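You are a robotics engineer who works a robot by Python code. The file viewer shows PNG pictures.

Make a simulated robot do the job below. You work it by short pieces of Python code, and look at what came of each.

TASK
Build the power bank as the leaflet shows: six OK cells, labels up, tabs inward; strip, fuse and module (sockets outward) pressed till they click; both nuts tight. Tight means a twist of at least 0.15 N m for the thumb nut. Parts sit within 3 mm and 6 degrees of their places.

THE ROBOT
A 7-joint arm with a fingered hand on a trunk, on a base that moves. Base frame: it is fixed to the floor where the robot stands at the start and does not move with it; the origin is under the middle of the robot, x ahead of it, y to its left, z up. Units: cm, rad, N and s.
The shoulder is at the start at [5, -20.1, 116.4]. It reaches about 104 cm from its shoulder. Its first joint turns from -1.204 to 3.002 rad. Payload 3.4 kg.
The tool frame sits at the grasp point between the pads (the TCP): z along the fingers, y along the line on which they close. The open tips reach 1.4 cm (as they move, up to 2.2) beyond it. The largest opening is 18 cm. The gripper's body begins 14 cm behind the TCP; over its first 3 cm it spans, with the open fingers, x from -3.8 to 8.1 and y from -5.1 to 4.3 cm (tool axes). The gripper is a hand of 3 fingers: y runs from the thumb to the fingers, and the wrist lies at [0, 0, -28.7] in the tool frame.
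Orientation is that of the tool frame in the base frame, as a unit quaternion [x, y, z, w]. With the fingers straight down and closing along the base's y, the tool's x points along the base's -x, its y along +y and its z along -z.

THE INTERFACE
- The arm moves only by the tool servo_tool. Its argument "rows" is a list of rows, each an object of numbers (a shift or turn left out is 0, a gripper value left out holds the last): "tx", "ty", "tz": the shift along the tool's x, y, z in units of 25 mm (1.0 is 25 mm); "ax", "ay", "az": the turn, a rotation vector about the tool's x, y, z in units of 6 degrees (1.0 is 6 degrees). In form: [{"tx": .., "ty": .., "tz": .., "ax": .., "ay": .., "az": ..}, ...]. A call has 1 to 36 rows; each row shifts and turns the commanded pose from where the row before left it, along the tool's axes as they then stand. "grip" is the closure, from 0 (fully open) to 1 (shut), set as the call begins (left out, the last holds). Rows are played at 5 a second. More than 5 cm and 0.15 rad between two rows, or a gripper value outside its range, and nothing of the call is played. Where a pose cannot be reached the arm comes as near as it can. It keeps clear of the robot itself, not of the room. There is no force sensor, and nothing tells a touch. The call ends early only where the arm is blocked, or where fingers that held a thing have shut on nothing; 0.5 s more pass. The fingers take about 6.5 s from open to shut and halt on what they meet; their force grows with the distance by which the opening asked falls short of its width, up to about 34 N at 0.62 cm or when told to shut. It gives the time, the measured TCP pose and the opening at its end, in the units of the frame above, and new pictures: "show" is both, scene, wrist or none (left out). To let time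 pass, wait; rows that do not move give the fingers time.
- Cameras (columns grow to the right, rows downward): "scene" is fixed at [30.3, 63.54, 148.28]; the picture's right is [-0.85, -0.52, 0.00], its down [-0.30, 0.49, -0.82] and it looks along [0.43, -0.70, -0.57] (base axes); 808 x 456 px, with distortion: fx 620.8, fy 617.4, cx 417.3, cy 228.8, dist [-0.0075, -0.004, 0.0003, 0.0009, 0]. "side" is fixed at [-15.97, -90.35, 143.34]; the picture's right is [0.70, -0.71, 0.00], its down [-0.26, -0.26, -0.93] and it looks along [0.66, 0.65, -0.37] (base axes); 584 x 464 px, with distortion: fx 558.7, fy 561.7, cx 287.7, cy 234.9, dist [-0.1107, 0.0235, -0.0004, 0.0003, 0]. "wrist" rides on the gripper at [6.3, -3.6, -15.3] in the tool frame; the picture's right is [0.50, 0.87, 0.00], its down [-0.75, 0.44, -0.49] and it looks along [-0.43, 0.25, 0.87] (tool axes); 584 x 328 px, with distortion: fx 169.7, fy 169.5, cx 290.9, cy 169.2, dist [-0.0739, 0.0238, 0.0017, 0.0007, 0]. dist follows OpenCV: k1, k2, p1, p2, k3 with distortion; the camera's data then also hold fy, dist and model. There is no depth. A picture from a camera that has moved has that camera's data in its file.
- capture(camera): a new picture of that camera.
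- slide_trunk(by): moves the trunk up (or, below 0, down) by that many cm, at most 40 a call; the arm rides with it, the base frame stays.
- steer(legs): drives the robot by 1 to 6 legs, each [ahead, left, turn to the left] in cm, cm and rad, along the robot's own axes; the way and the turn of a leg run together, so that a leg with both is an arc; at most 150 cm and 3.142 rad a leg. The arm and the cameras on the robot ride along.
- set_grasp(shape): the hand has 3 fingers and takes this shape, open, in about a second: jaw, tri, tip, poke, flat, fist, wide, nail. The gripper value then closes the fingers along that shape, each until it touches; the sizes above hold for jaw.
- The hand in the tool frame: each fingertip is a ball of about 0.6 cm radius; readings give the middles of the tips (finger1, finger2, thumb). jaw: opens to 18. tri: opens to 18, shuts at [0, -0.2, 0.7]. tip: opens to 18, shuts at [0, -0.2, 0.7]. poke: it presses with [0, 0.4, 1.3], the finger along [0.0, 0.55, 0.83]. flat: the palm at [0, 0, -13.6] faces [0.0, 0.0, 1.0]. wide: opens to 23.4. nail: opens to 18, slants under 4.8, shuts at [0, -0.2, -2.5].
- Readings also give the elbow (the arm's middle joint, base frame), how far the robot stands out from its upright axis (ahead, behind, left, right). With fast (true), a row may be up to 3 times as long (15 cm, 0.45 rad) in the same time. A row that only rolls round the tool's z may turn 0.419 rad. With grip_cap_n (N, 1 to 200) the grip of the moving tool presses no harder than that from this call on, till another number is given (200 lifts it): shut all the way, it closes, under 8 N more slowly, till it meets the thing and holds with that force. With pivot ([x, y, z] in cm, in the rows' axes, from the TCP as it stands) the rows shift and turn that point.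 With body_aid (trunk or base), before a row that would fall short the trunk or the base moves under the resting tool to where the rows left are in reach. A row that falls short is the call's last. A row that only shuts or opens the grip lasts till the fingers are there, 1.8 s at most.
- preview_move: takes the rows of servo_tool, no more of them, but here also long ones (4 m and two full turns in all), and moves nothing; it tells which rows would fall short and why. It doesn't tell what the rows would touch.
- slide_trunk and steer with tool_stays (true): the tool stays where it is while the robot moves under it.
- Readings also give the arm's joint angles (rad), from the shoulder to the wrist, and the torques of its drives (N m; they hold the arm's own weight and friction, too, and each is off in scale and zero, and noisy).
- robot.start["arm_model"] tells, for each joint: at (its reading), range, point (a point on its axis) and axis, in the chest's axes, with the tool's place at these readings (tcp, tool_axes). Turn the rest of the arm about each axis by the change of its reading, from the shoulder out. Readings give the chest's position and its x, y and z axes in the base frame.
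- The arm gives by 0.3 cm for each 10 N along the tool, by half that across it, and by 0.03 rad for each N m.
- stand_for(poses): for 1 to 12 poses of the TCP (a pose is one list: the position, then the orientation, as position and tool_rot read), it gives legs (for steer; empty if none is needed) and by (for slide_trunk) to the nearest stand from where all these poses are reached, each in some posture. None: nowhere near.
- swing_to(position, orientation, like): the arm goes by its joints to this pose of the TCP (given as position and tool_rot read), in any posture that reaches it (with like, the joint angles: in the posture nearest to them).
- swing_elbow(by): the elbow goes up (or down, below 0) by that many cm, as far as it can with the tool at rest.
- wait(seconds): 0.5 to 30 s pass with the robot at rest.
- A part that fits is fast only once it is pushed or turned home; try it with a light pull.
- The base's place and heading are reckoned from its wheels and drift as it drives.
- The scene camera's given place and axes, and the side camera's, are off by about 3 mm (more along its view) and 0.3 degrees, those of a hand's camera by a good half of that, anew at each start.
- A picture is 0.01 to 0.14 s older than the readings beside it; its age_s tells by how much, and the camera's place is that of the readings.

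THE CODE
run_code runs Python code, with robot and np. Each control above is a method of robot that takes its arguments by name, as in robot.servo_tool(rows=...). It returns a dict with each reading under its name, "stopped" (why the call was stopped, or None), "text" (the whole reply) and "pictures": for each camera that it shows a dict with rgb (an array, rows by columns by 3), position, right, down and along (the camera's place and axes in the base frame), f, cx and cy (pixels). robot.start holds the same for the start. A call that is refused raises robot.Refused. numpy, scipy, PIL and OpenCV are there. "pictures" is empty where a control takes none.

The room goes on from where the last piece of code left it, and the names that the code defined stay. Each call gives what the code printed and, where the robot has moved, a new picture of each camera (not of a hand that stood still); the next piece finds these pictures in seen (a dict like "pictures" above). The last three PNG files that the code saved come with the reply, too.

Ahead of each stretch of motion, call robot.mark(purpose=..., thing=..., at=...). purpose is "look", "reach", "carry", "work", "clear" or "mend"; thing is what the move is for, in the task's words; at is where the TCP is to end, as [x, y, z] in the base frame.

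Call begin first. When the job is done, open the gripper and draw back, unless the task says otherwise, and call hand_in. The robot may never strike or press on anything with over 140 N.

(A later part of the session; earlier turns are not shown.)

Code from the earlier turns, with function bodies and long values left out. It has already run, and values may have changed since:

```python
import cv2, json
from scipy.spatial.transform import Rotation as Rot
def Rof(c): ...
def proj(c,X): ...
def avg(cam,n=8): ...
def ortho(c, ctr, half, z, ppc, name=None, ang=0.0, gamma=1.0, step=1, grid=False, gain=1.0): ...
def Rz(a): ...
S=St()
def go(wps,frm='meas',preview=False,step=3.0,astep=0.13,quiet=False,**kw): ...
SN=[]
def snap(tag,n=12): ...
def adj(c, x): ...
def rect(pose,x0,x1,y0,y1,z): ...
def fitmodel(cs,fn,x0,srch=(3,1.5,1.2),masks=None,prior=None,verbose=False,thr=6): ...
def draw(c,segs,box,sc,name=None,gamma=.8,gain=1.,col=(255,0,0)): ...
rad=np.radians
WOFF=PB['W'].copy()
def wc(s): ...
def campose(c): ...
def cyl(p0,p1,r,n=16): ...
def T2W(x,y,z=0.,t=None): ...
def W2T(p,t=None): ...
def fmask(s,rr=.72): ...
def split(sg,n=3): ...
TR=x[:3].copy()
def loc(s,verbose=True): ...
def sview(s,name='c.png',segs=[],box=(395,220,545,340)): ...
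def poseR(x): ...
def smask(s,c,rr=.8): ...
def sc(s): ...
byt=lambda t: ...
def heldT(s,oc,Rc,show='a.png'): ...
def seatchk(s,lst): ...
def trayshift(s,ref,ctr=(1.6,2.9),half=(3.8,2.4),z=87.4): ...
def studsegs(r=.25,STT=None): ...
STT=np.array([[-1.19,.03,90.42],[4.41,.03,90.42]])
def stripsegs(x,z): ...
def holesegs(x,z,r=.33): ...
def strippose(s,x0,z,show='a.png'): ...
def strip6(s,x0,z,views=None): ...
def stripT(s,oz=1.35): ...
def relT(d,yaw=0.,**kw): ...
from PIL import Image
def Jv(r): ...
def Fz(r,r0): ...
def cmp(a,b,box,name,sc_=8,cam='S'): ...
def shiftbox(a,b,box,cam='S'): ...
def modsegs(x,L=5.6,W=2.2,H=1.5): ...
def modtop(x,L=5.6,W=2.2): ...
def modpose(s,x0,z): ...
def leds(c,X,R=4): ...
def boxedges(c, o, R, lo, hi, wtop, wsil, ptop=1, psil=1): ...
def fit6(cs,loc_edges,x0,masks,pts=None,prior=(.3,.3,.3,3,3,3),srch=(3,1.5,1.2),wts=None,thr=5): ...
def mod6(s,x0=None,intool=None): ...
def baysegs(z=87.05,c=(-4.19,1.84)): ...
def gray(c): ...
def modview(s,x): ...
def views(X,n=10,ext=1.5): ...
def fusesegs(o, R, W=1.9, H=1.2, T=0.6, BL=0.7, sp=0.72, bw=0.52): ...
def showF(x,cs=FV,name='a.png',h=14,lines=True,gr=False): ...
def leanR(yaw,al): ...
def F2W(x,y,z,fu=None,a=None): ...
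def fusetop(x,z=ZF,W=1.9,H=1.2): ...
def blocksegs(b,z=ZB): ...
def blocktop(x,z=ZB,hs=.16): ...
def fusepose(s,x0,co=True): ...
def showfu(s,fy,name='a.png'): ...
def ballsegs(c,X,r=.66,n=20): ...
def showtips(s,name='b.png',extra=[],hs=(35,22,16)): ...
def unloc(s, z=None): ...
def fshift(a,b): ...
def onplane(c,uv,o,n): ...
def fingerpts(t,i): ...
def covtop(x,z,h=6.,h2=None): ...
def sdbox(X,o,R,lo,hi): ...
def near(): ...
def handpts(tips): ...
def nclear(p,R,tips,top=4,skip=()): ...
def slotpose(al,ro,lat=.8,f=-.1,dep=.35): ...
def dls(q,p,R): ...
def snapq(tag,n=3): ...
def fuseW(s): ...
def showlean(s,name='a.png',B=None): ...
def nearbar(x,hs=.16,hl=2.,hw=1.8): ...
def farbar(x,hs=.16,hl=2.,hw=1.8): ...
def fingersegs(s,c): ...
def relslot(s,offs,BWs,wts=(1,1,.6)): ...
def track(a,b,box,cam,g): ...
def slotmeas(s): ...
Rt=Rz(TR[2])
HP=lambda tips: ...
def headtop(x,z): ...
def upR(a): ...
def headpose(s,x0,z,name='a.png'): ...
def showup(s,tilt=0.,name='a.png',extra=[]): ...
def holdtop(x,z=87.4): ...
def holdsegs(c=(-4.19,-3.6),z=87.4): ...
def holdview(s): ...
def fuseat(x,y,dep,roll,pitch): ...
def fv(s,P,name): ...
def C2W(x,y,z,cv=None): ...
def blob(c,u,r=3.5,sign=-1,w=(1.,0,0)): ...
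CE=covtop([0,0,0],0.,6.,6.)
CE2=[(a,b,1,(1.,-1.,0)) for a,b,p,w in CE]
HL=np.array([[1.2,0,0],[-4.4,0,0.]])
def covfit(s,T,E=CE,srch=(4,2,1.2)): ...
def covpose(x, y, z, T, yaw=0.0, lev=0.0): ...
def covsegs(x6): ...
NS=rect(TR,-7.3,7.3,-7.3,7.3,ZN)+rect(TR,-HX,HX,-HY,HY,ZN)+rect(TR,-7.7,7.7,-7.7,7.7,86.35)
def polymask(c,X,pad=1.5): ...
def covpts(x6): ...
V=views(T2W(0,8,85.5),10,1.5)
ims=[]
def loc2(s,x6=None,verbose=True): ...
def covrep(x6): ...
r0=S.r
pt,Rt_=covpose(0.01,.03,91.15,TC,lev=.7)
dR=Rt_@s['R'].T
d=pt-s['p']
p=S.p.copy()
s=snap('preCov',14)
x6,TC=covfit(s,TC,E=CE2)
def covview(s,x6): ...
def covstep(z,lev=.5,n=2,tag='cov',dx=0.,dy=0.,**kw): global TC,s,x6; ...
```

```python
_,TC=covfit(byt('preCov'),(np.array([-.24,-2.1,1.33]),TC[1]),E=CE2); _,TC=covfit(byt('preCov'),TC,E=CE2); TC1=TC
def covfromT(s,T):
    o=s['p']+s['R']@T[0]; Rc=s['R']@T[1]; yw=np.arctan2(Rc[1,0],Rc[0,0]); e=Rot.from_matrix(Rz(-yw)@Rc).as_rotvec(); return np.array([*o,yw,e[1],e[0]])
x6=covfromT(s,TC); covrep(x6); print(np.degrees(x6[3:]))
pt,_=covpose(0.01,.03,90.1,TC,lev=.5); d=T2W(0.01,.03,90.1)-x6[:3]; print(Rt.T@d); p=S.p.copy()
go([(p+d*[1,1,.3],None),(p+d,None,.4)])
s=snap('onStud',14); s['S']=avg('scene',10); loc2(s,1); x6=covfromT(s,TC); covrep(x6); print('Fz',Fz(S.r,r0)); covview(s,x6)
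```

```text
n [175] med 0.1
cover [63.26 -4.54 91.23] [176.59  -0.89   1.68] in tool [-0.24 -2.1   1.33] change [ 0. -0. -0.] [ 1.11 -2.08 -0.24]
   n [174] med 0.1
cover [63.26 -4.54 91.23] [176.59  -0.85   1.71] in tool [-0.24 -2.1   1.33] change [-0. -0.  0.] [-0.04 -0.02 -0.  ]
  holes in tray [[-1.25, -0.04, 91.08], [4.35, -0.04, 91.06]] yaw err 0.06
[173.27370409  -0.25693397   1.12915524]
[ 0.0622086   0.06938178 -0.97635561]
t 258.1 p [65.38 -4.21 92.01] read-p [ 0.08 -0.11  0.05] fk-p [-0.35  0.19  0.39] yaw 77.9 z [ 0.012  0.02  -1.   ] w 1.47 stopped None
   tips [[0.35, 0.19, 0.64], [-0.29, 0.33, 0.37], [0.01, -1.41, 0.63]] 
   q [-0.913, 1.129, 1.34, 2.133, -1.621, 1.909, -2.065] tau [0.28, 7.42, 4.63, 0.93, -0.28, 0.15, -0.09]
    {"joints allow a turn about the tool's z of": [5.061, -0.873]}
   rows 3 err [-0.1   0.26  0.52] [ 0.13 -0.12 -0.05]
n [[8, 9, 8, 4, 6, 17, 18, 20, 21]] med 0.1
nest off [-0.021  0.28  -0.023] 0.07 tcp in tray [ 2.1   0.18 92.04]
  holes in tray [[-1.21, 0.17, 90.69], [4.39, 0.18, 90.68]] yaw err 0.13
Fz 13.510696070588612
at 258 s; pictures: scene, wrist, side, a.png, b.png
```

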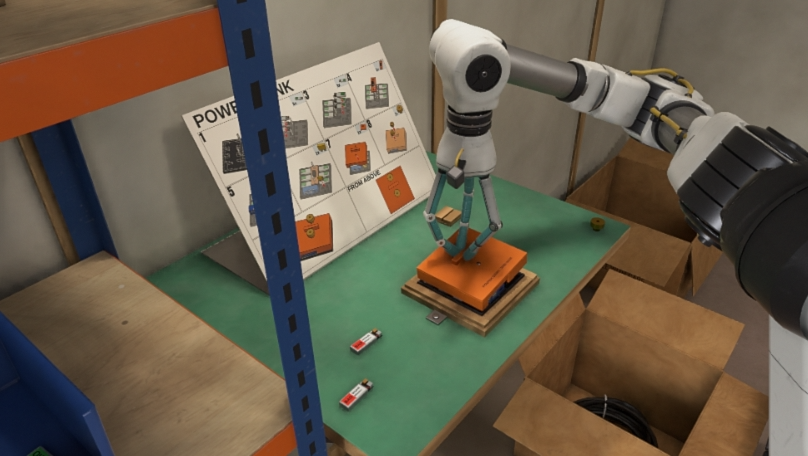

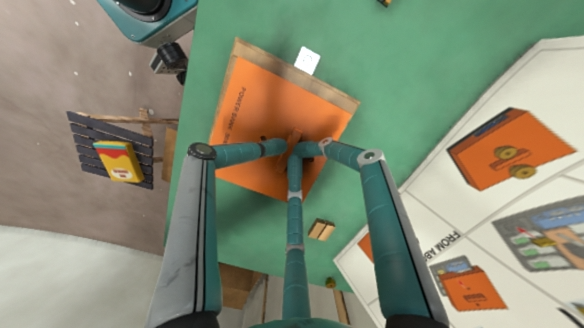

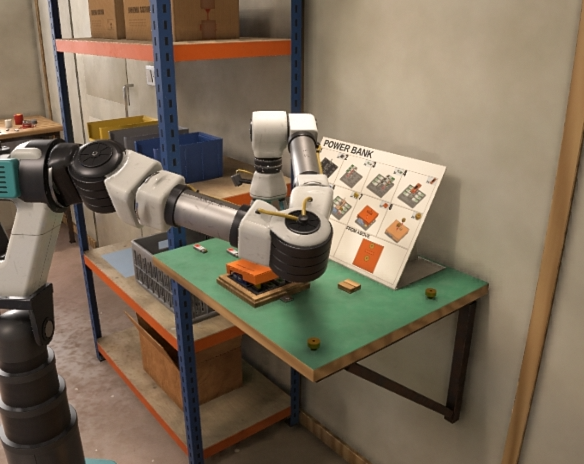

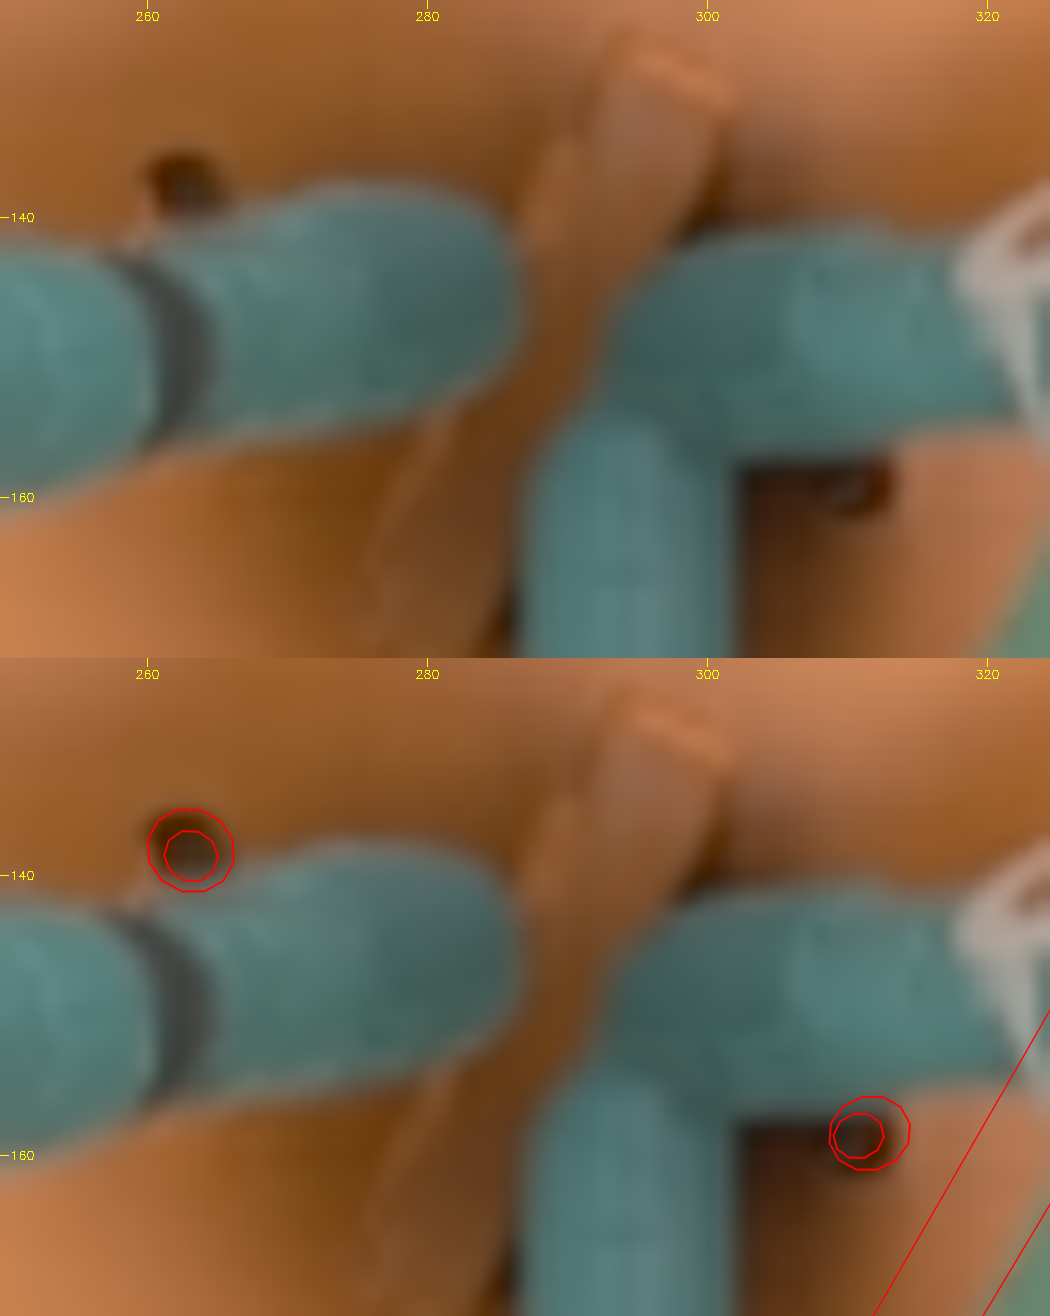

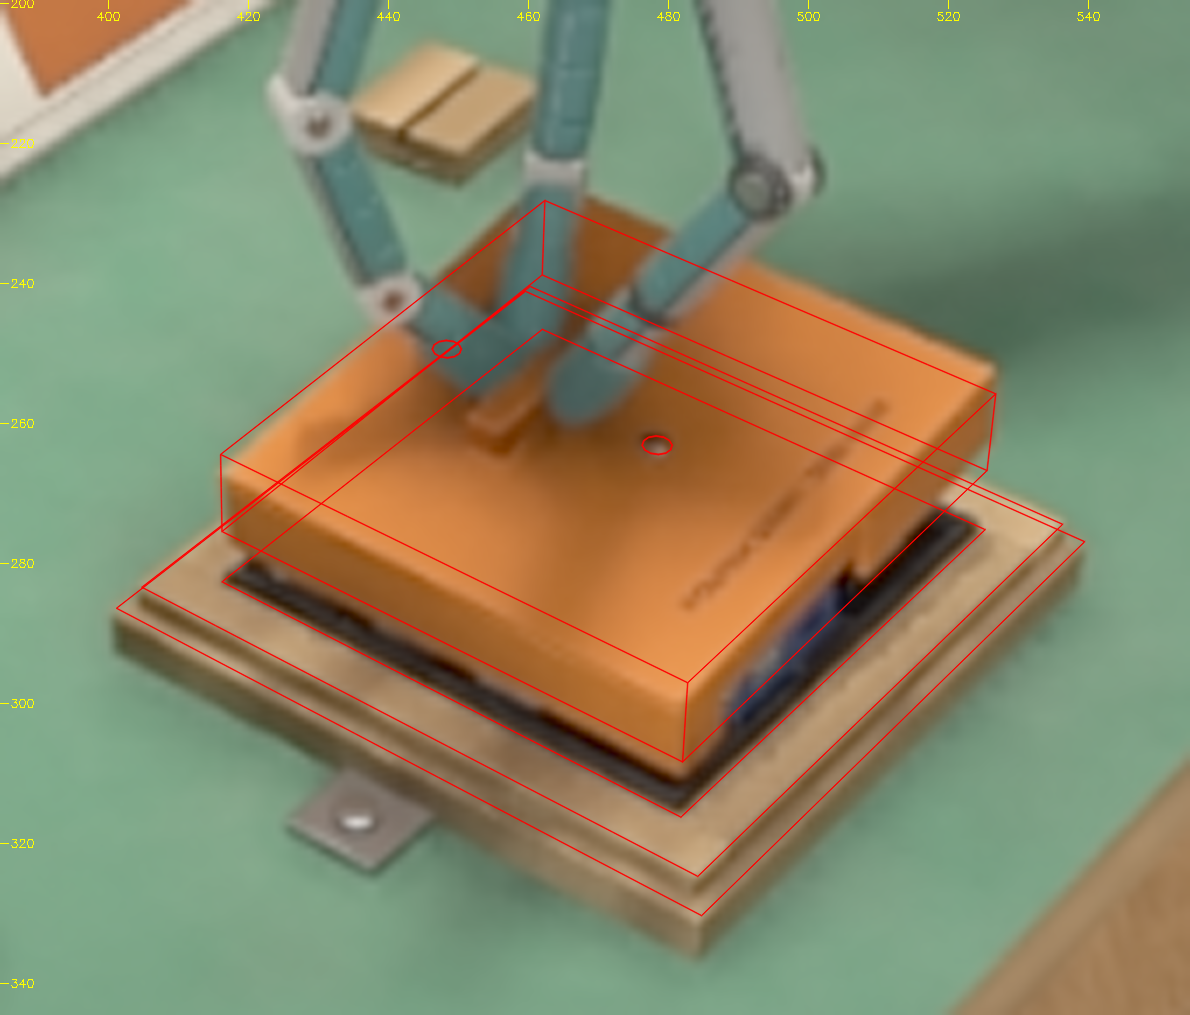

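```python
def covfit2(s,x0,srch=(4,2,1.2),holes=None,verbose=True):
    c=wc(s); c2=sc(s)
    def E(cc,x):
        if cc is c: return [(a,b,1,(.5,0,-1.)) for a,b,p,w in CE]
        e=boxedges(cc,x[:3],poseR(x),[-6,-6,-2.1],[6,6,0],(1.,0,0),(1.,-1.,0))
        e=[k for k in e if not(k[0][2]<-1 and k[1][2]<-1)]
        return split(e,2)
    x=fit6([c,c2],E,x0,[fmask(s,.9),smask(s,c2,.9)],srch=srch,prior=(.05,.05,.05,.5,.5,.5),wts=(1,.5))
    p,R=s['p'],s['R']; T2=(R.T@(x[:3]-p),R.T@poseR(x))
    print('cover',W2T(x[:3]).round(2),np.degrees(x[3:]).round(2),'in tool',T2[0].round(2)); covrep(x)
    return x,T2
x0=x6.copy(); x0[5]+=rad(4)
x6,TC=covfit2(s,x0); covview(s,x6); draw(wc(s),covsegs(x6)+NS,(190,30,390,210),6,'c.png')
t=byt('preCov2'); covfit2(t,covfromT(t,TC1));
```

```text
n [171, 117] med 0.15
cover [-1.00e-02  1.50e-01  9.07e+01] [172.87  -0.61   7.59] in tool [-0.25 -2.11  1.32]
  holes in tray [[-1.21, 0.16, 90.71], [4.39, 0.12, 90.65]] yaw err -0.34
   n [179, 112] med 0.1
cover [-2.000e-02  5.000e-02  9.104e+01] [1.7301e+02 5.0000e-02 1.8200e+00] in tool [-0.14 -2.08  1.37]
  holes in tray [[-1.22, 0.06, 91.04], [4.37, 0.04, 91.05]] yaw err -0.2
at 258 s; pictures: a.png, b.png, c.png
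```

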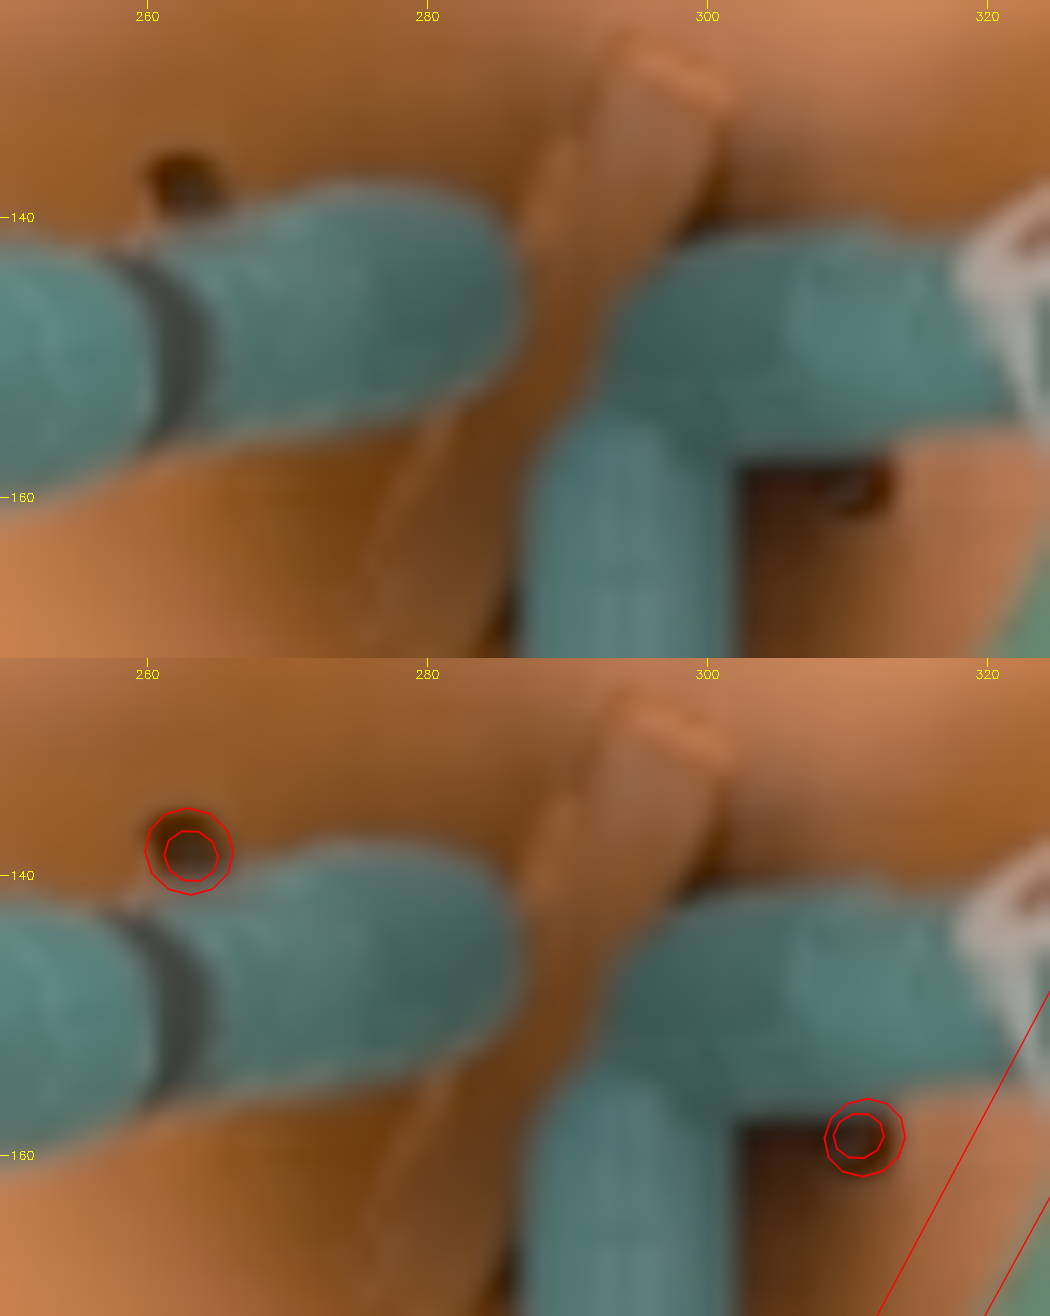

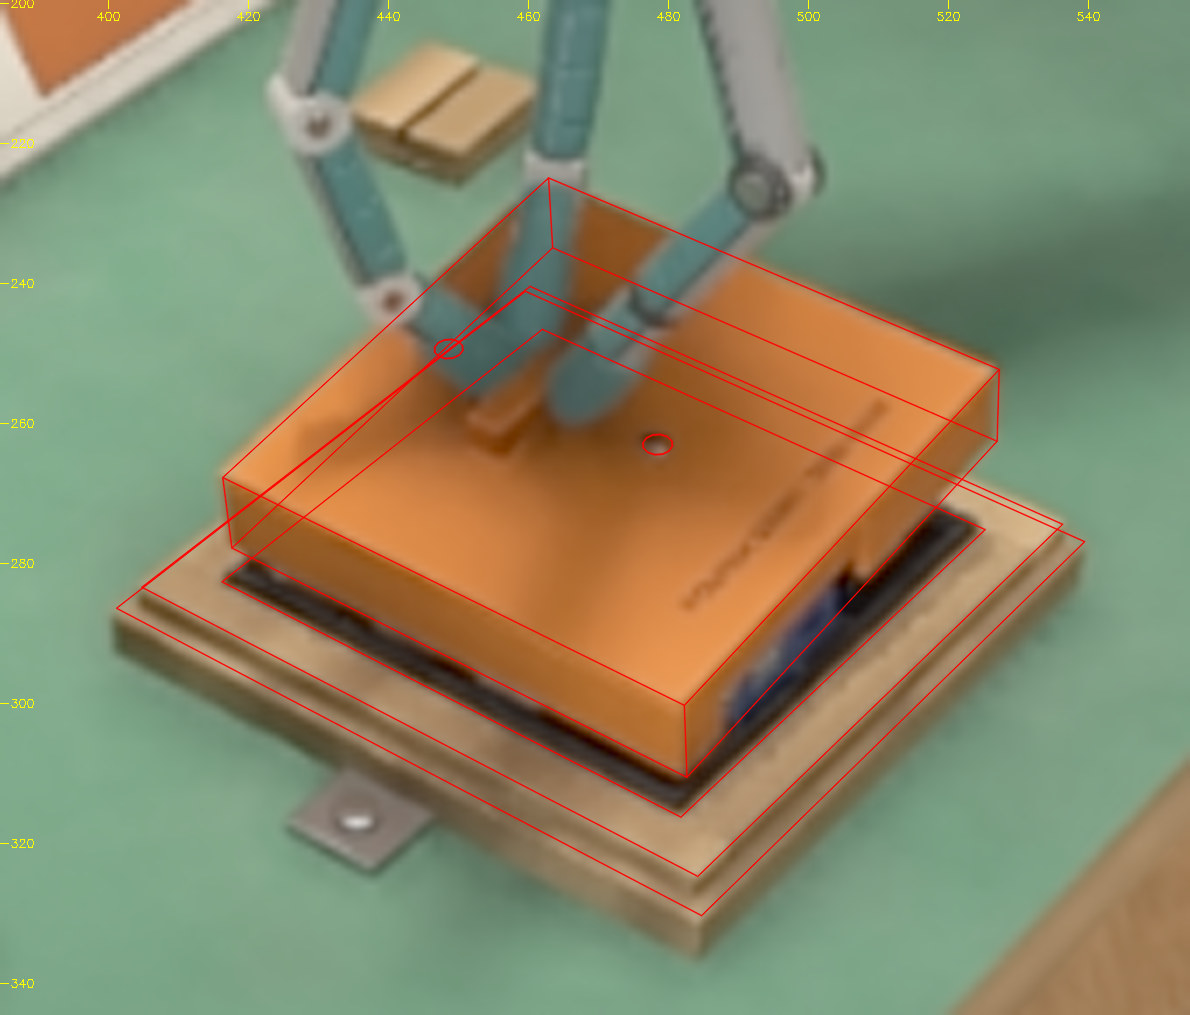

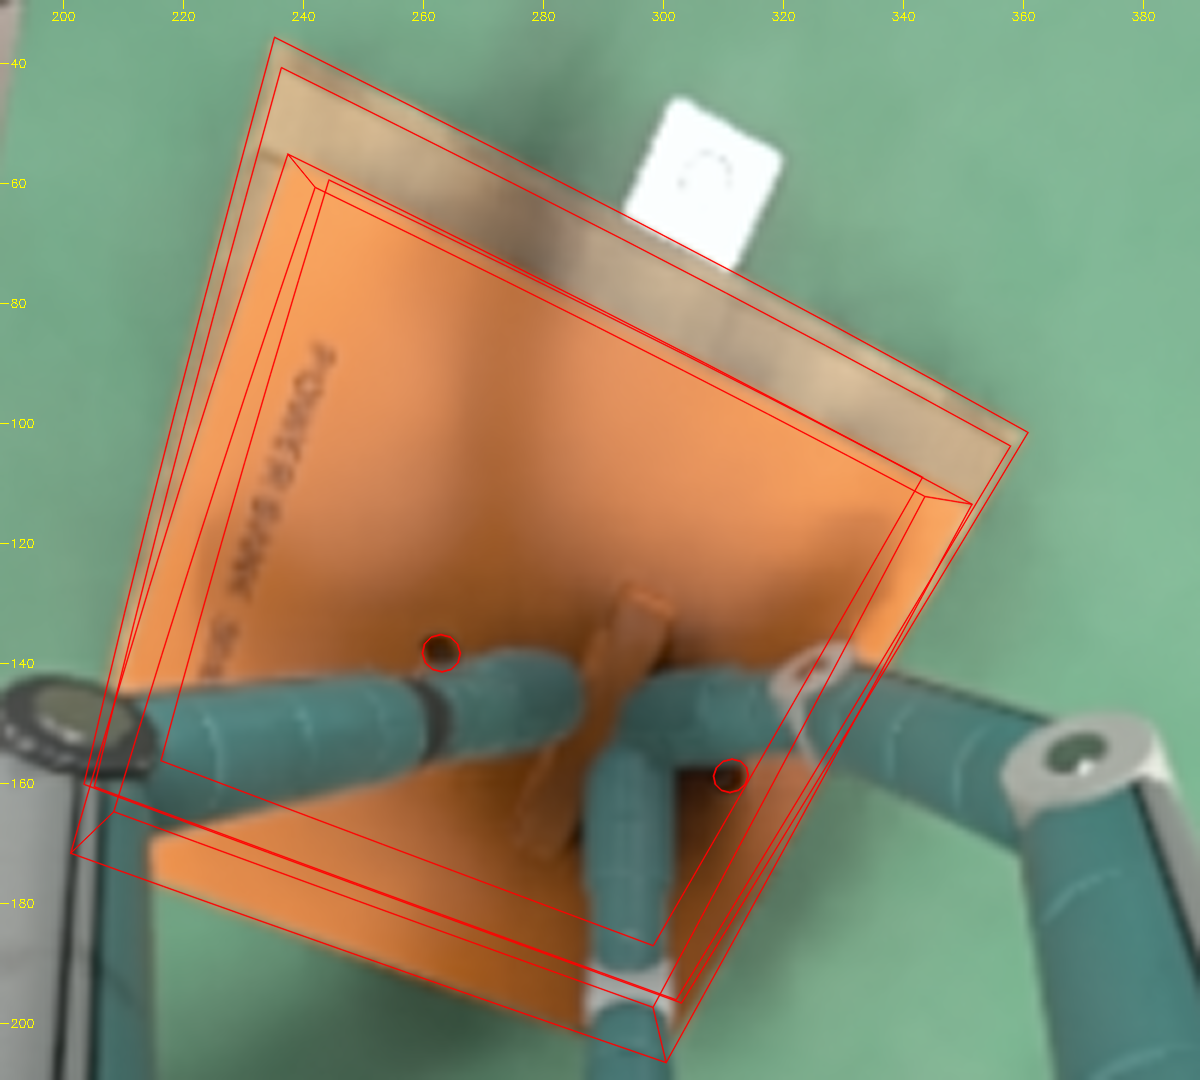

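```python
def covlook(tag,dz=0,roll=None):
    global s,x6,TC
    s=snap(tag,14); s['S']=avg('scene',10); loc2(s,1); x0=covfromT(s,TC)
    if roll is not None: x0[5]=rad(roll)
    x6,TC=covfit2(s,x0,srch=(5,3,2,1.2)); print('Fz',Fz(S.r,r0)); covview(s,x6)
relT((0.01,-.2,.3),n=2)
covlook('onStud2',roll=4)
```

```text
t 258.9 p [65.48 -4.43 92.11] read-p [ 0.14  0.05 -0.06] fk-p [-0.39  0.36  0.37] yaw 77.9 z [ 0.012  0.02  -1.   ] w 1.45 stopped None
   tips [[0.35, 0.19, 0.64], [-0.29, 0.33, 0.37], [0.02, -1.52, 0.66]] 
   q [-0.911, 1.126, 1.344, 2.133, -1.621, 1.911, -2.07] tau [1.15, 8.22, 6.74, 1.26, -0.1, 0.38, -0.08]
    {"joints allow a turn about the tool's z of": [5.061, -0.873]}
   rows 2 err [ 0.11 -0.02 -0.2 ] [-0.    0.03  0.03]
n [[8, 9, 8, 5, 6, 17, 18, 20, 21]] med 0.1
nest off [0.062 0.159 0.03 ] 0.14 tcp in tray [2.140e+00 9.000e-02 9.208e+01]
   n [179, 115] med 0.09
cover [-1.000e-02  1.100e-01  9.076e+01] [173.15  -0.44   5.39] in tool [-0.21 -2.15  1.3 ]
  holes in tray [[-1.21, 0.11, 90.77], [4.39, 0.1, 90.73]] yaw err -0.06
Fz 7.627317498451991
at 259 s; pictures: scene, wrist, side, a.png, b.png
```

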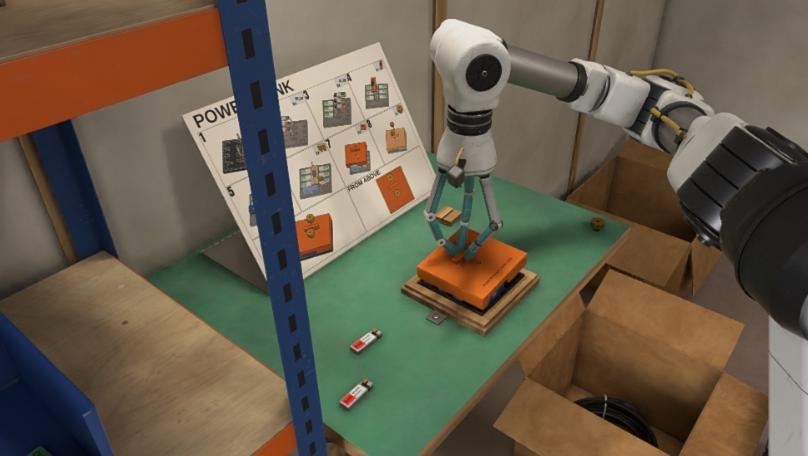

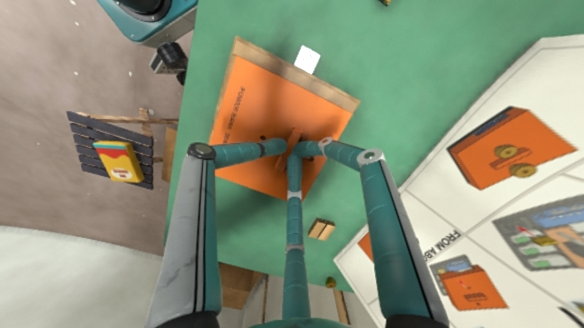

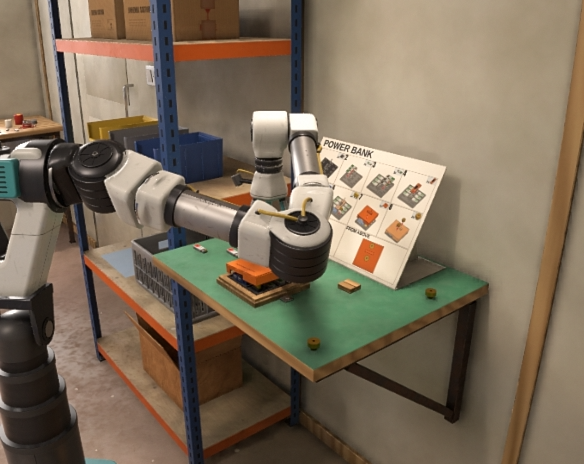

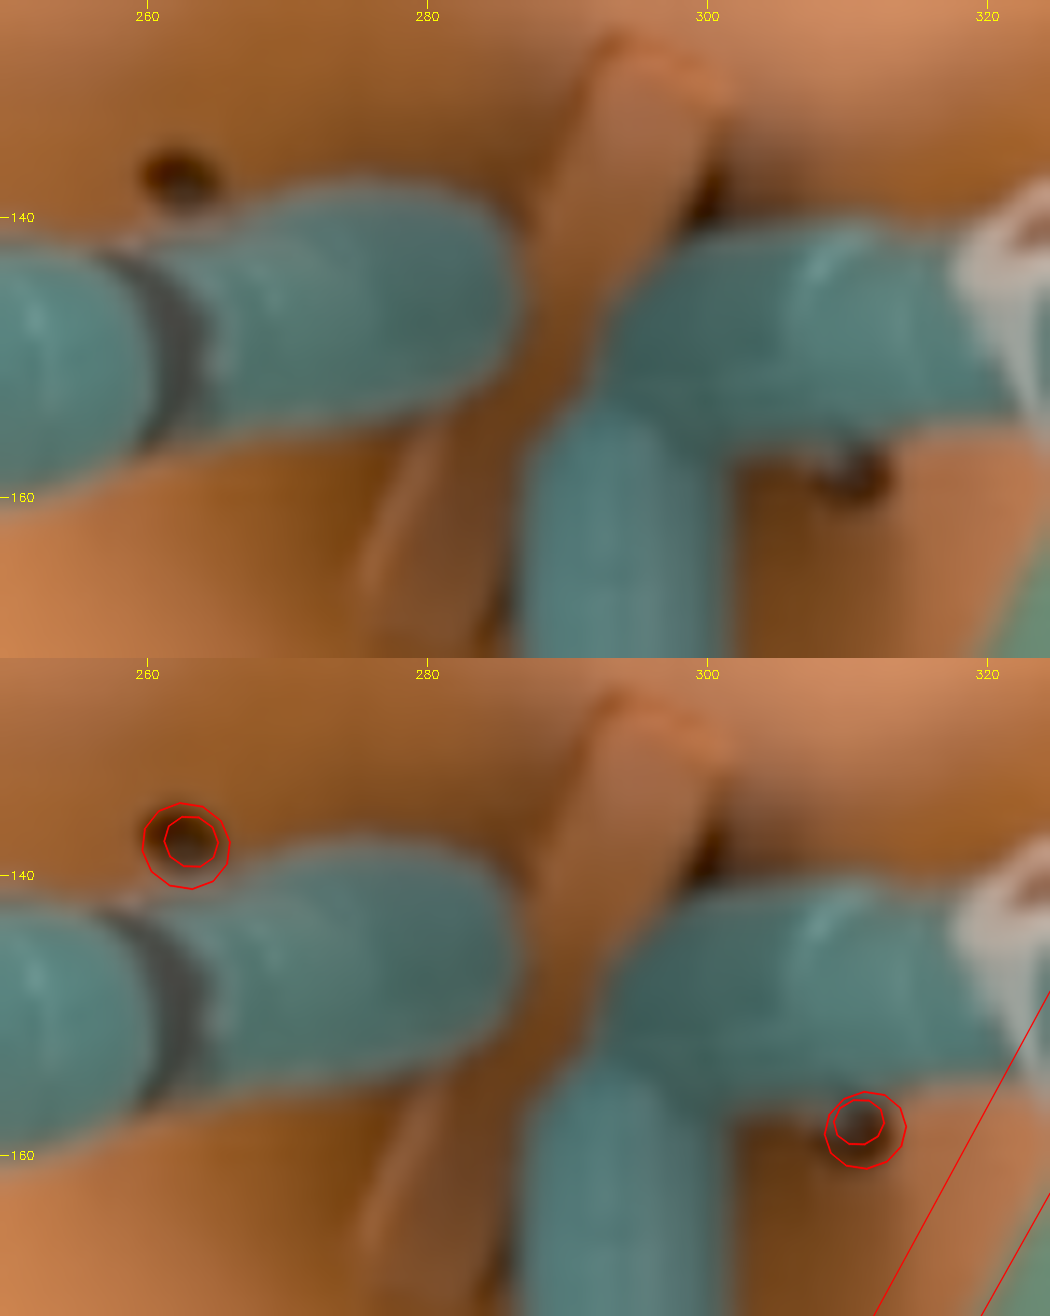

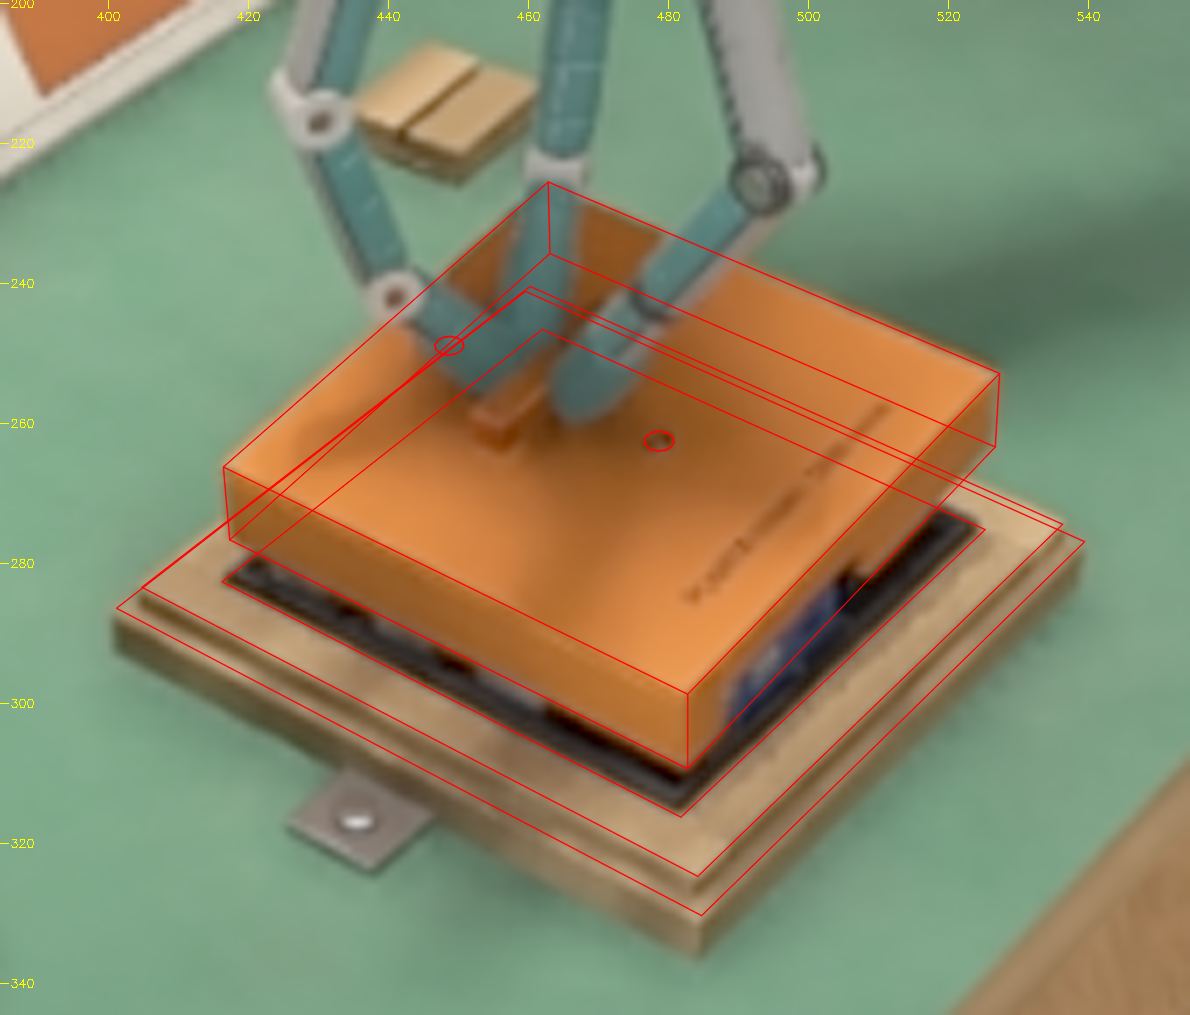

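```python
relT((-0.04,-.18,.12),n=2)
covlook('onStud3',roll=3)
```

```text
t 259.5 p [65.42 -4.64 91.91] read-p [ 0.1   0.   -0.12] fk-p [-0.4   0.08  0.14] yaw 77.8 z [ 0.011  0.019 -1.   ] w 1.45 stopped None
   tips [[0.35, 0.19, 0.64], [-0.42, 0.12, 0.39], [0.02, -1.52, 0.66]] 
   q [-0.913, 1.117, 1.342, 2.135, -1.627, 1.913, -2.075] tau [2.73, 9.02, 8.8, 1.51, 0.65, 0.32, 0.01]
    {"joints allow a turn about the tool's z of": [5.061, -0.873]}
   rows 2 err [-0.   -0.04 -0.32] [-0.06  0.03 -0.12]
n [[8, 9, 8, 5, 7, 17, 19, 20, 22]] med 0.09
nest off [0.009 0.223 0.096] 0.02 tcp in tray [ 2.15 -0.19 91.81]
   n [182, 120] med 0.14
cover [-2.000e-02 -3.000e-02  9.052e+01] [173.27   0.41   3.64] in tool [-0.08 -2.19  1.28]
  holes in tray [[-1.22, -0.03, 90.51], [4.38, -0.02, 90.55]] yaw err 0.05
Fz 0.872266006434954
at 260 s; pictures: scene, wrist, side, a.png, b.png
```

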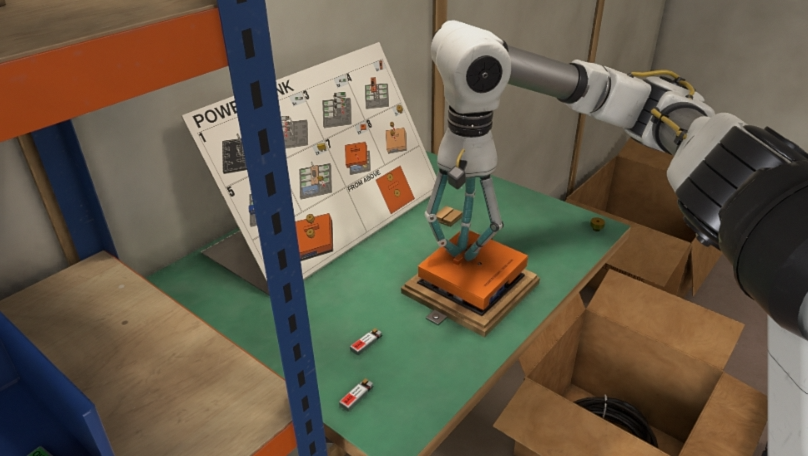

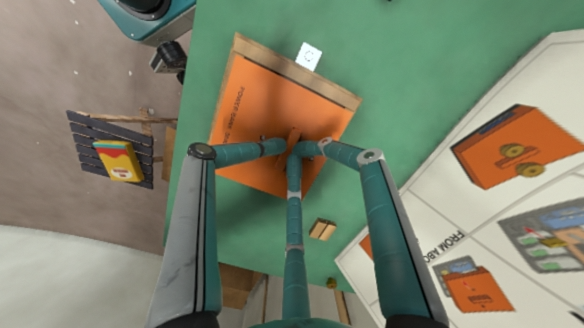

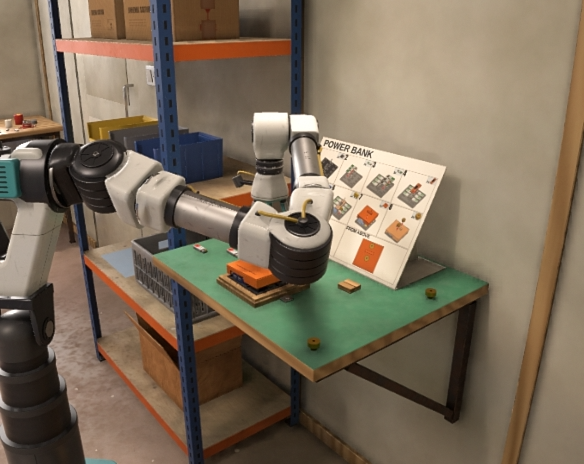

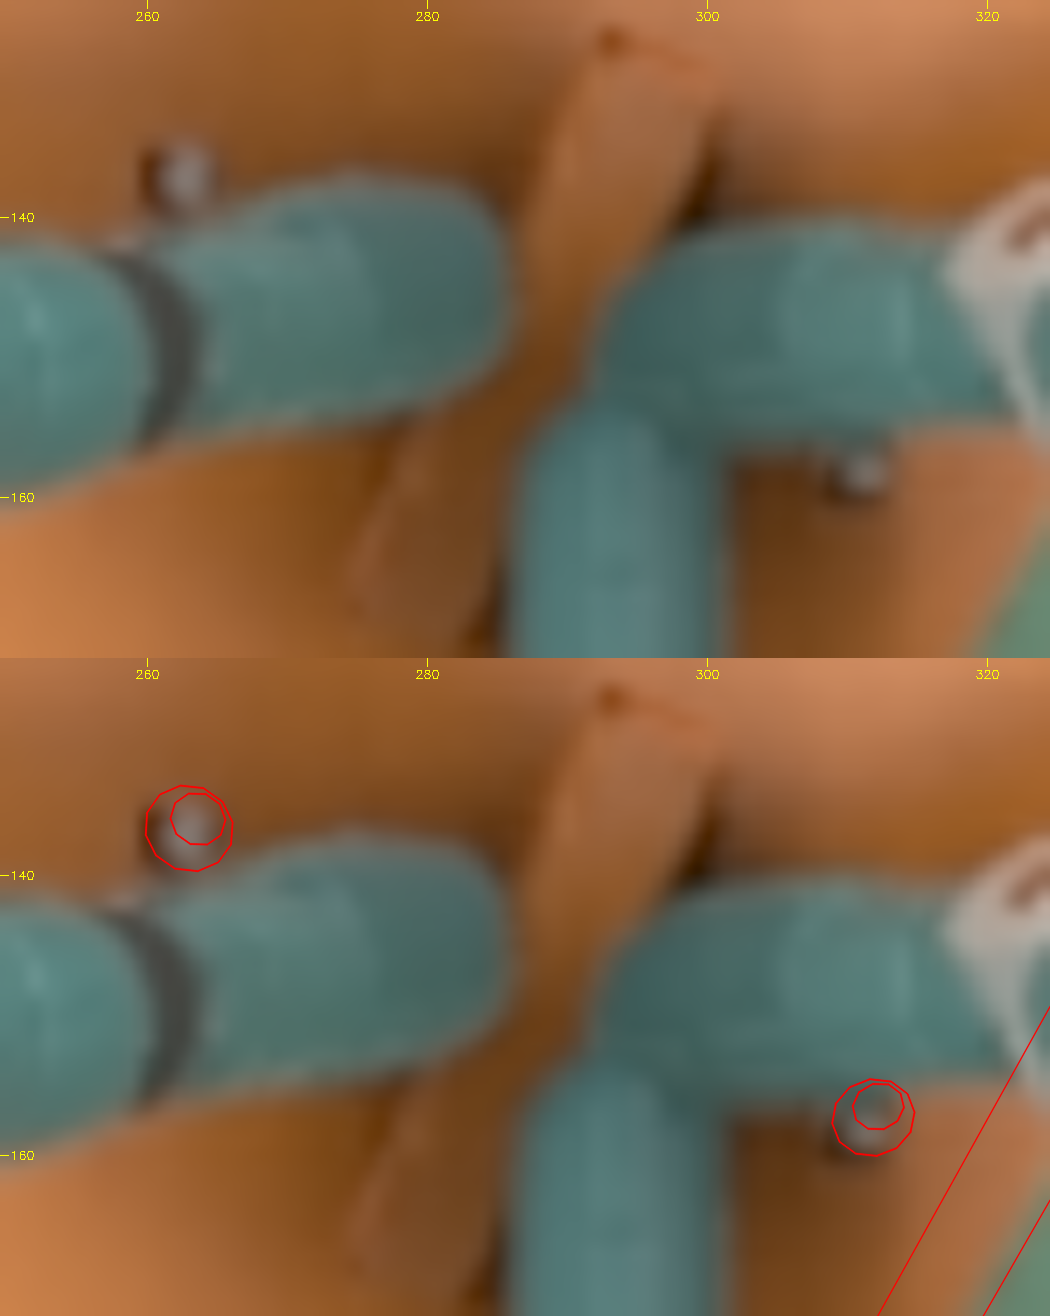

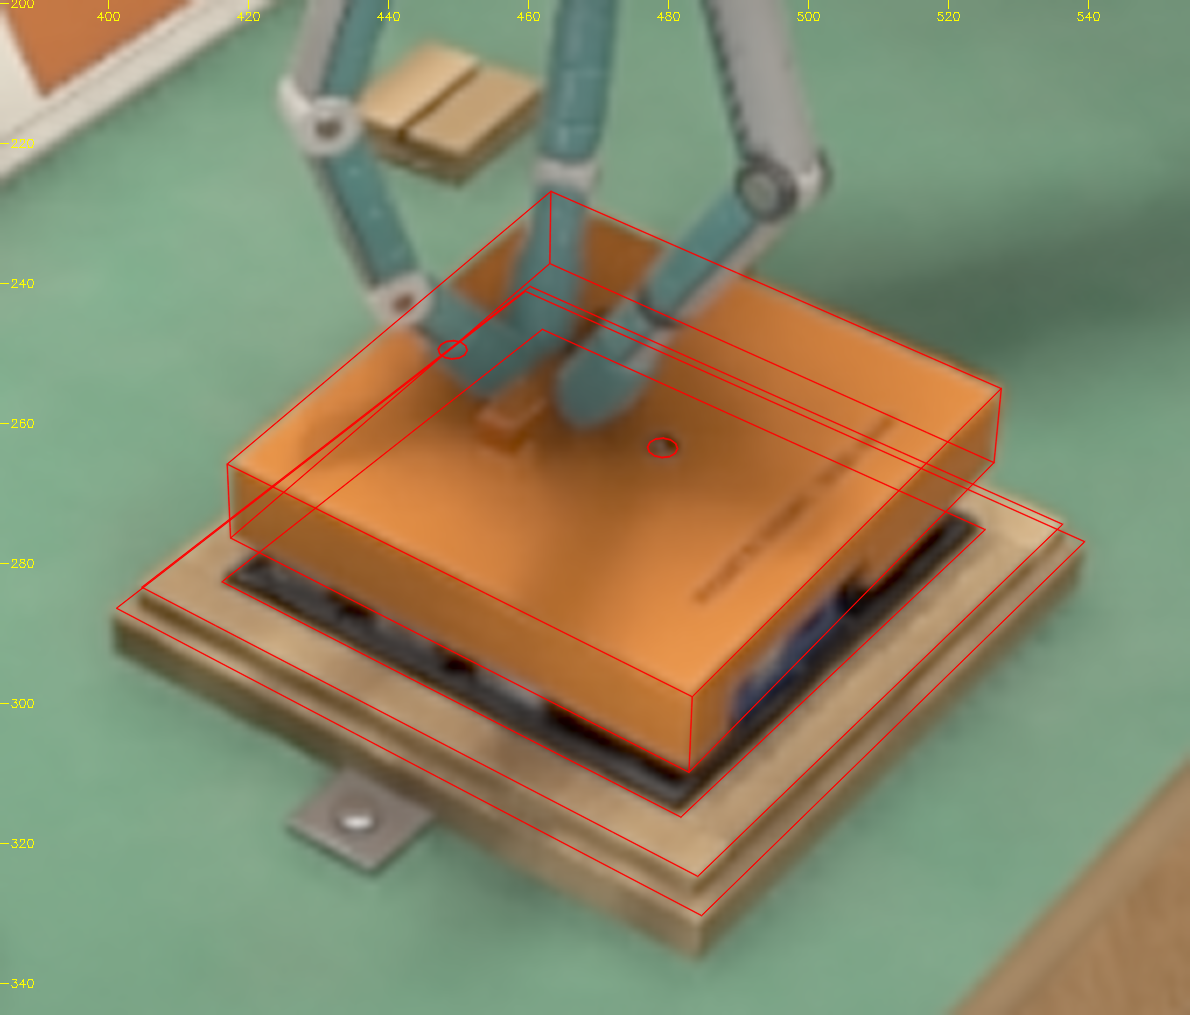

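```python
relT((-0.02,.02,-1.3),n=4,grip_cap_n=9)
covlook('covDown1',roll=2)
```

```text
t 260.6 p [65.43 -4.75 90.95] read-p [0.   0.13 0.02] fk-p [-0.49  0.19  0.3 ] yaw 77.9 z [ 0.01   0.021 -1.   ] w 1.3 stopped None
   tips [[0.55, 0.2, 0.63], [-0.41, 0.33, 0.39], [0.0, -1.54, 0.64]] 
   q [-0.916, 1.107, 1.323, 2.14, -1.641, 1.895, -2.08] tau [0.18, 7.75, 5.29, 1.67, 0.4, 0.42, -0.03]
    {"joints allow a turn about the tool's z of": [5.061, -0.873]}
   rows 4 err [ 0.03 -0.13  0.34] [0.12 0.05 0.12]
n [[9, 10, 9, 6, 7, 18, 20, 21, 23]] med 0.1
nest off [ 0.103  0.162 -0.016] 0.1 tcp in tray [ 2.08 -0.23 90.97]
   n [171, 121] med 0.12
cover [-8.000e-02 -4.000e-02  8.965e+01] [173.34   0.22   0.88] in tool [-0.05 -2.17  1.3 ]
  holes in tray [[-1.28, -0.05, 89.65], [4.32, -0.03, 89.67]] yaw err 0.13
Fz 12.093128577351173
at 261 s; pictures: scene, wrist, side, a.png, b.png
```

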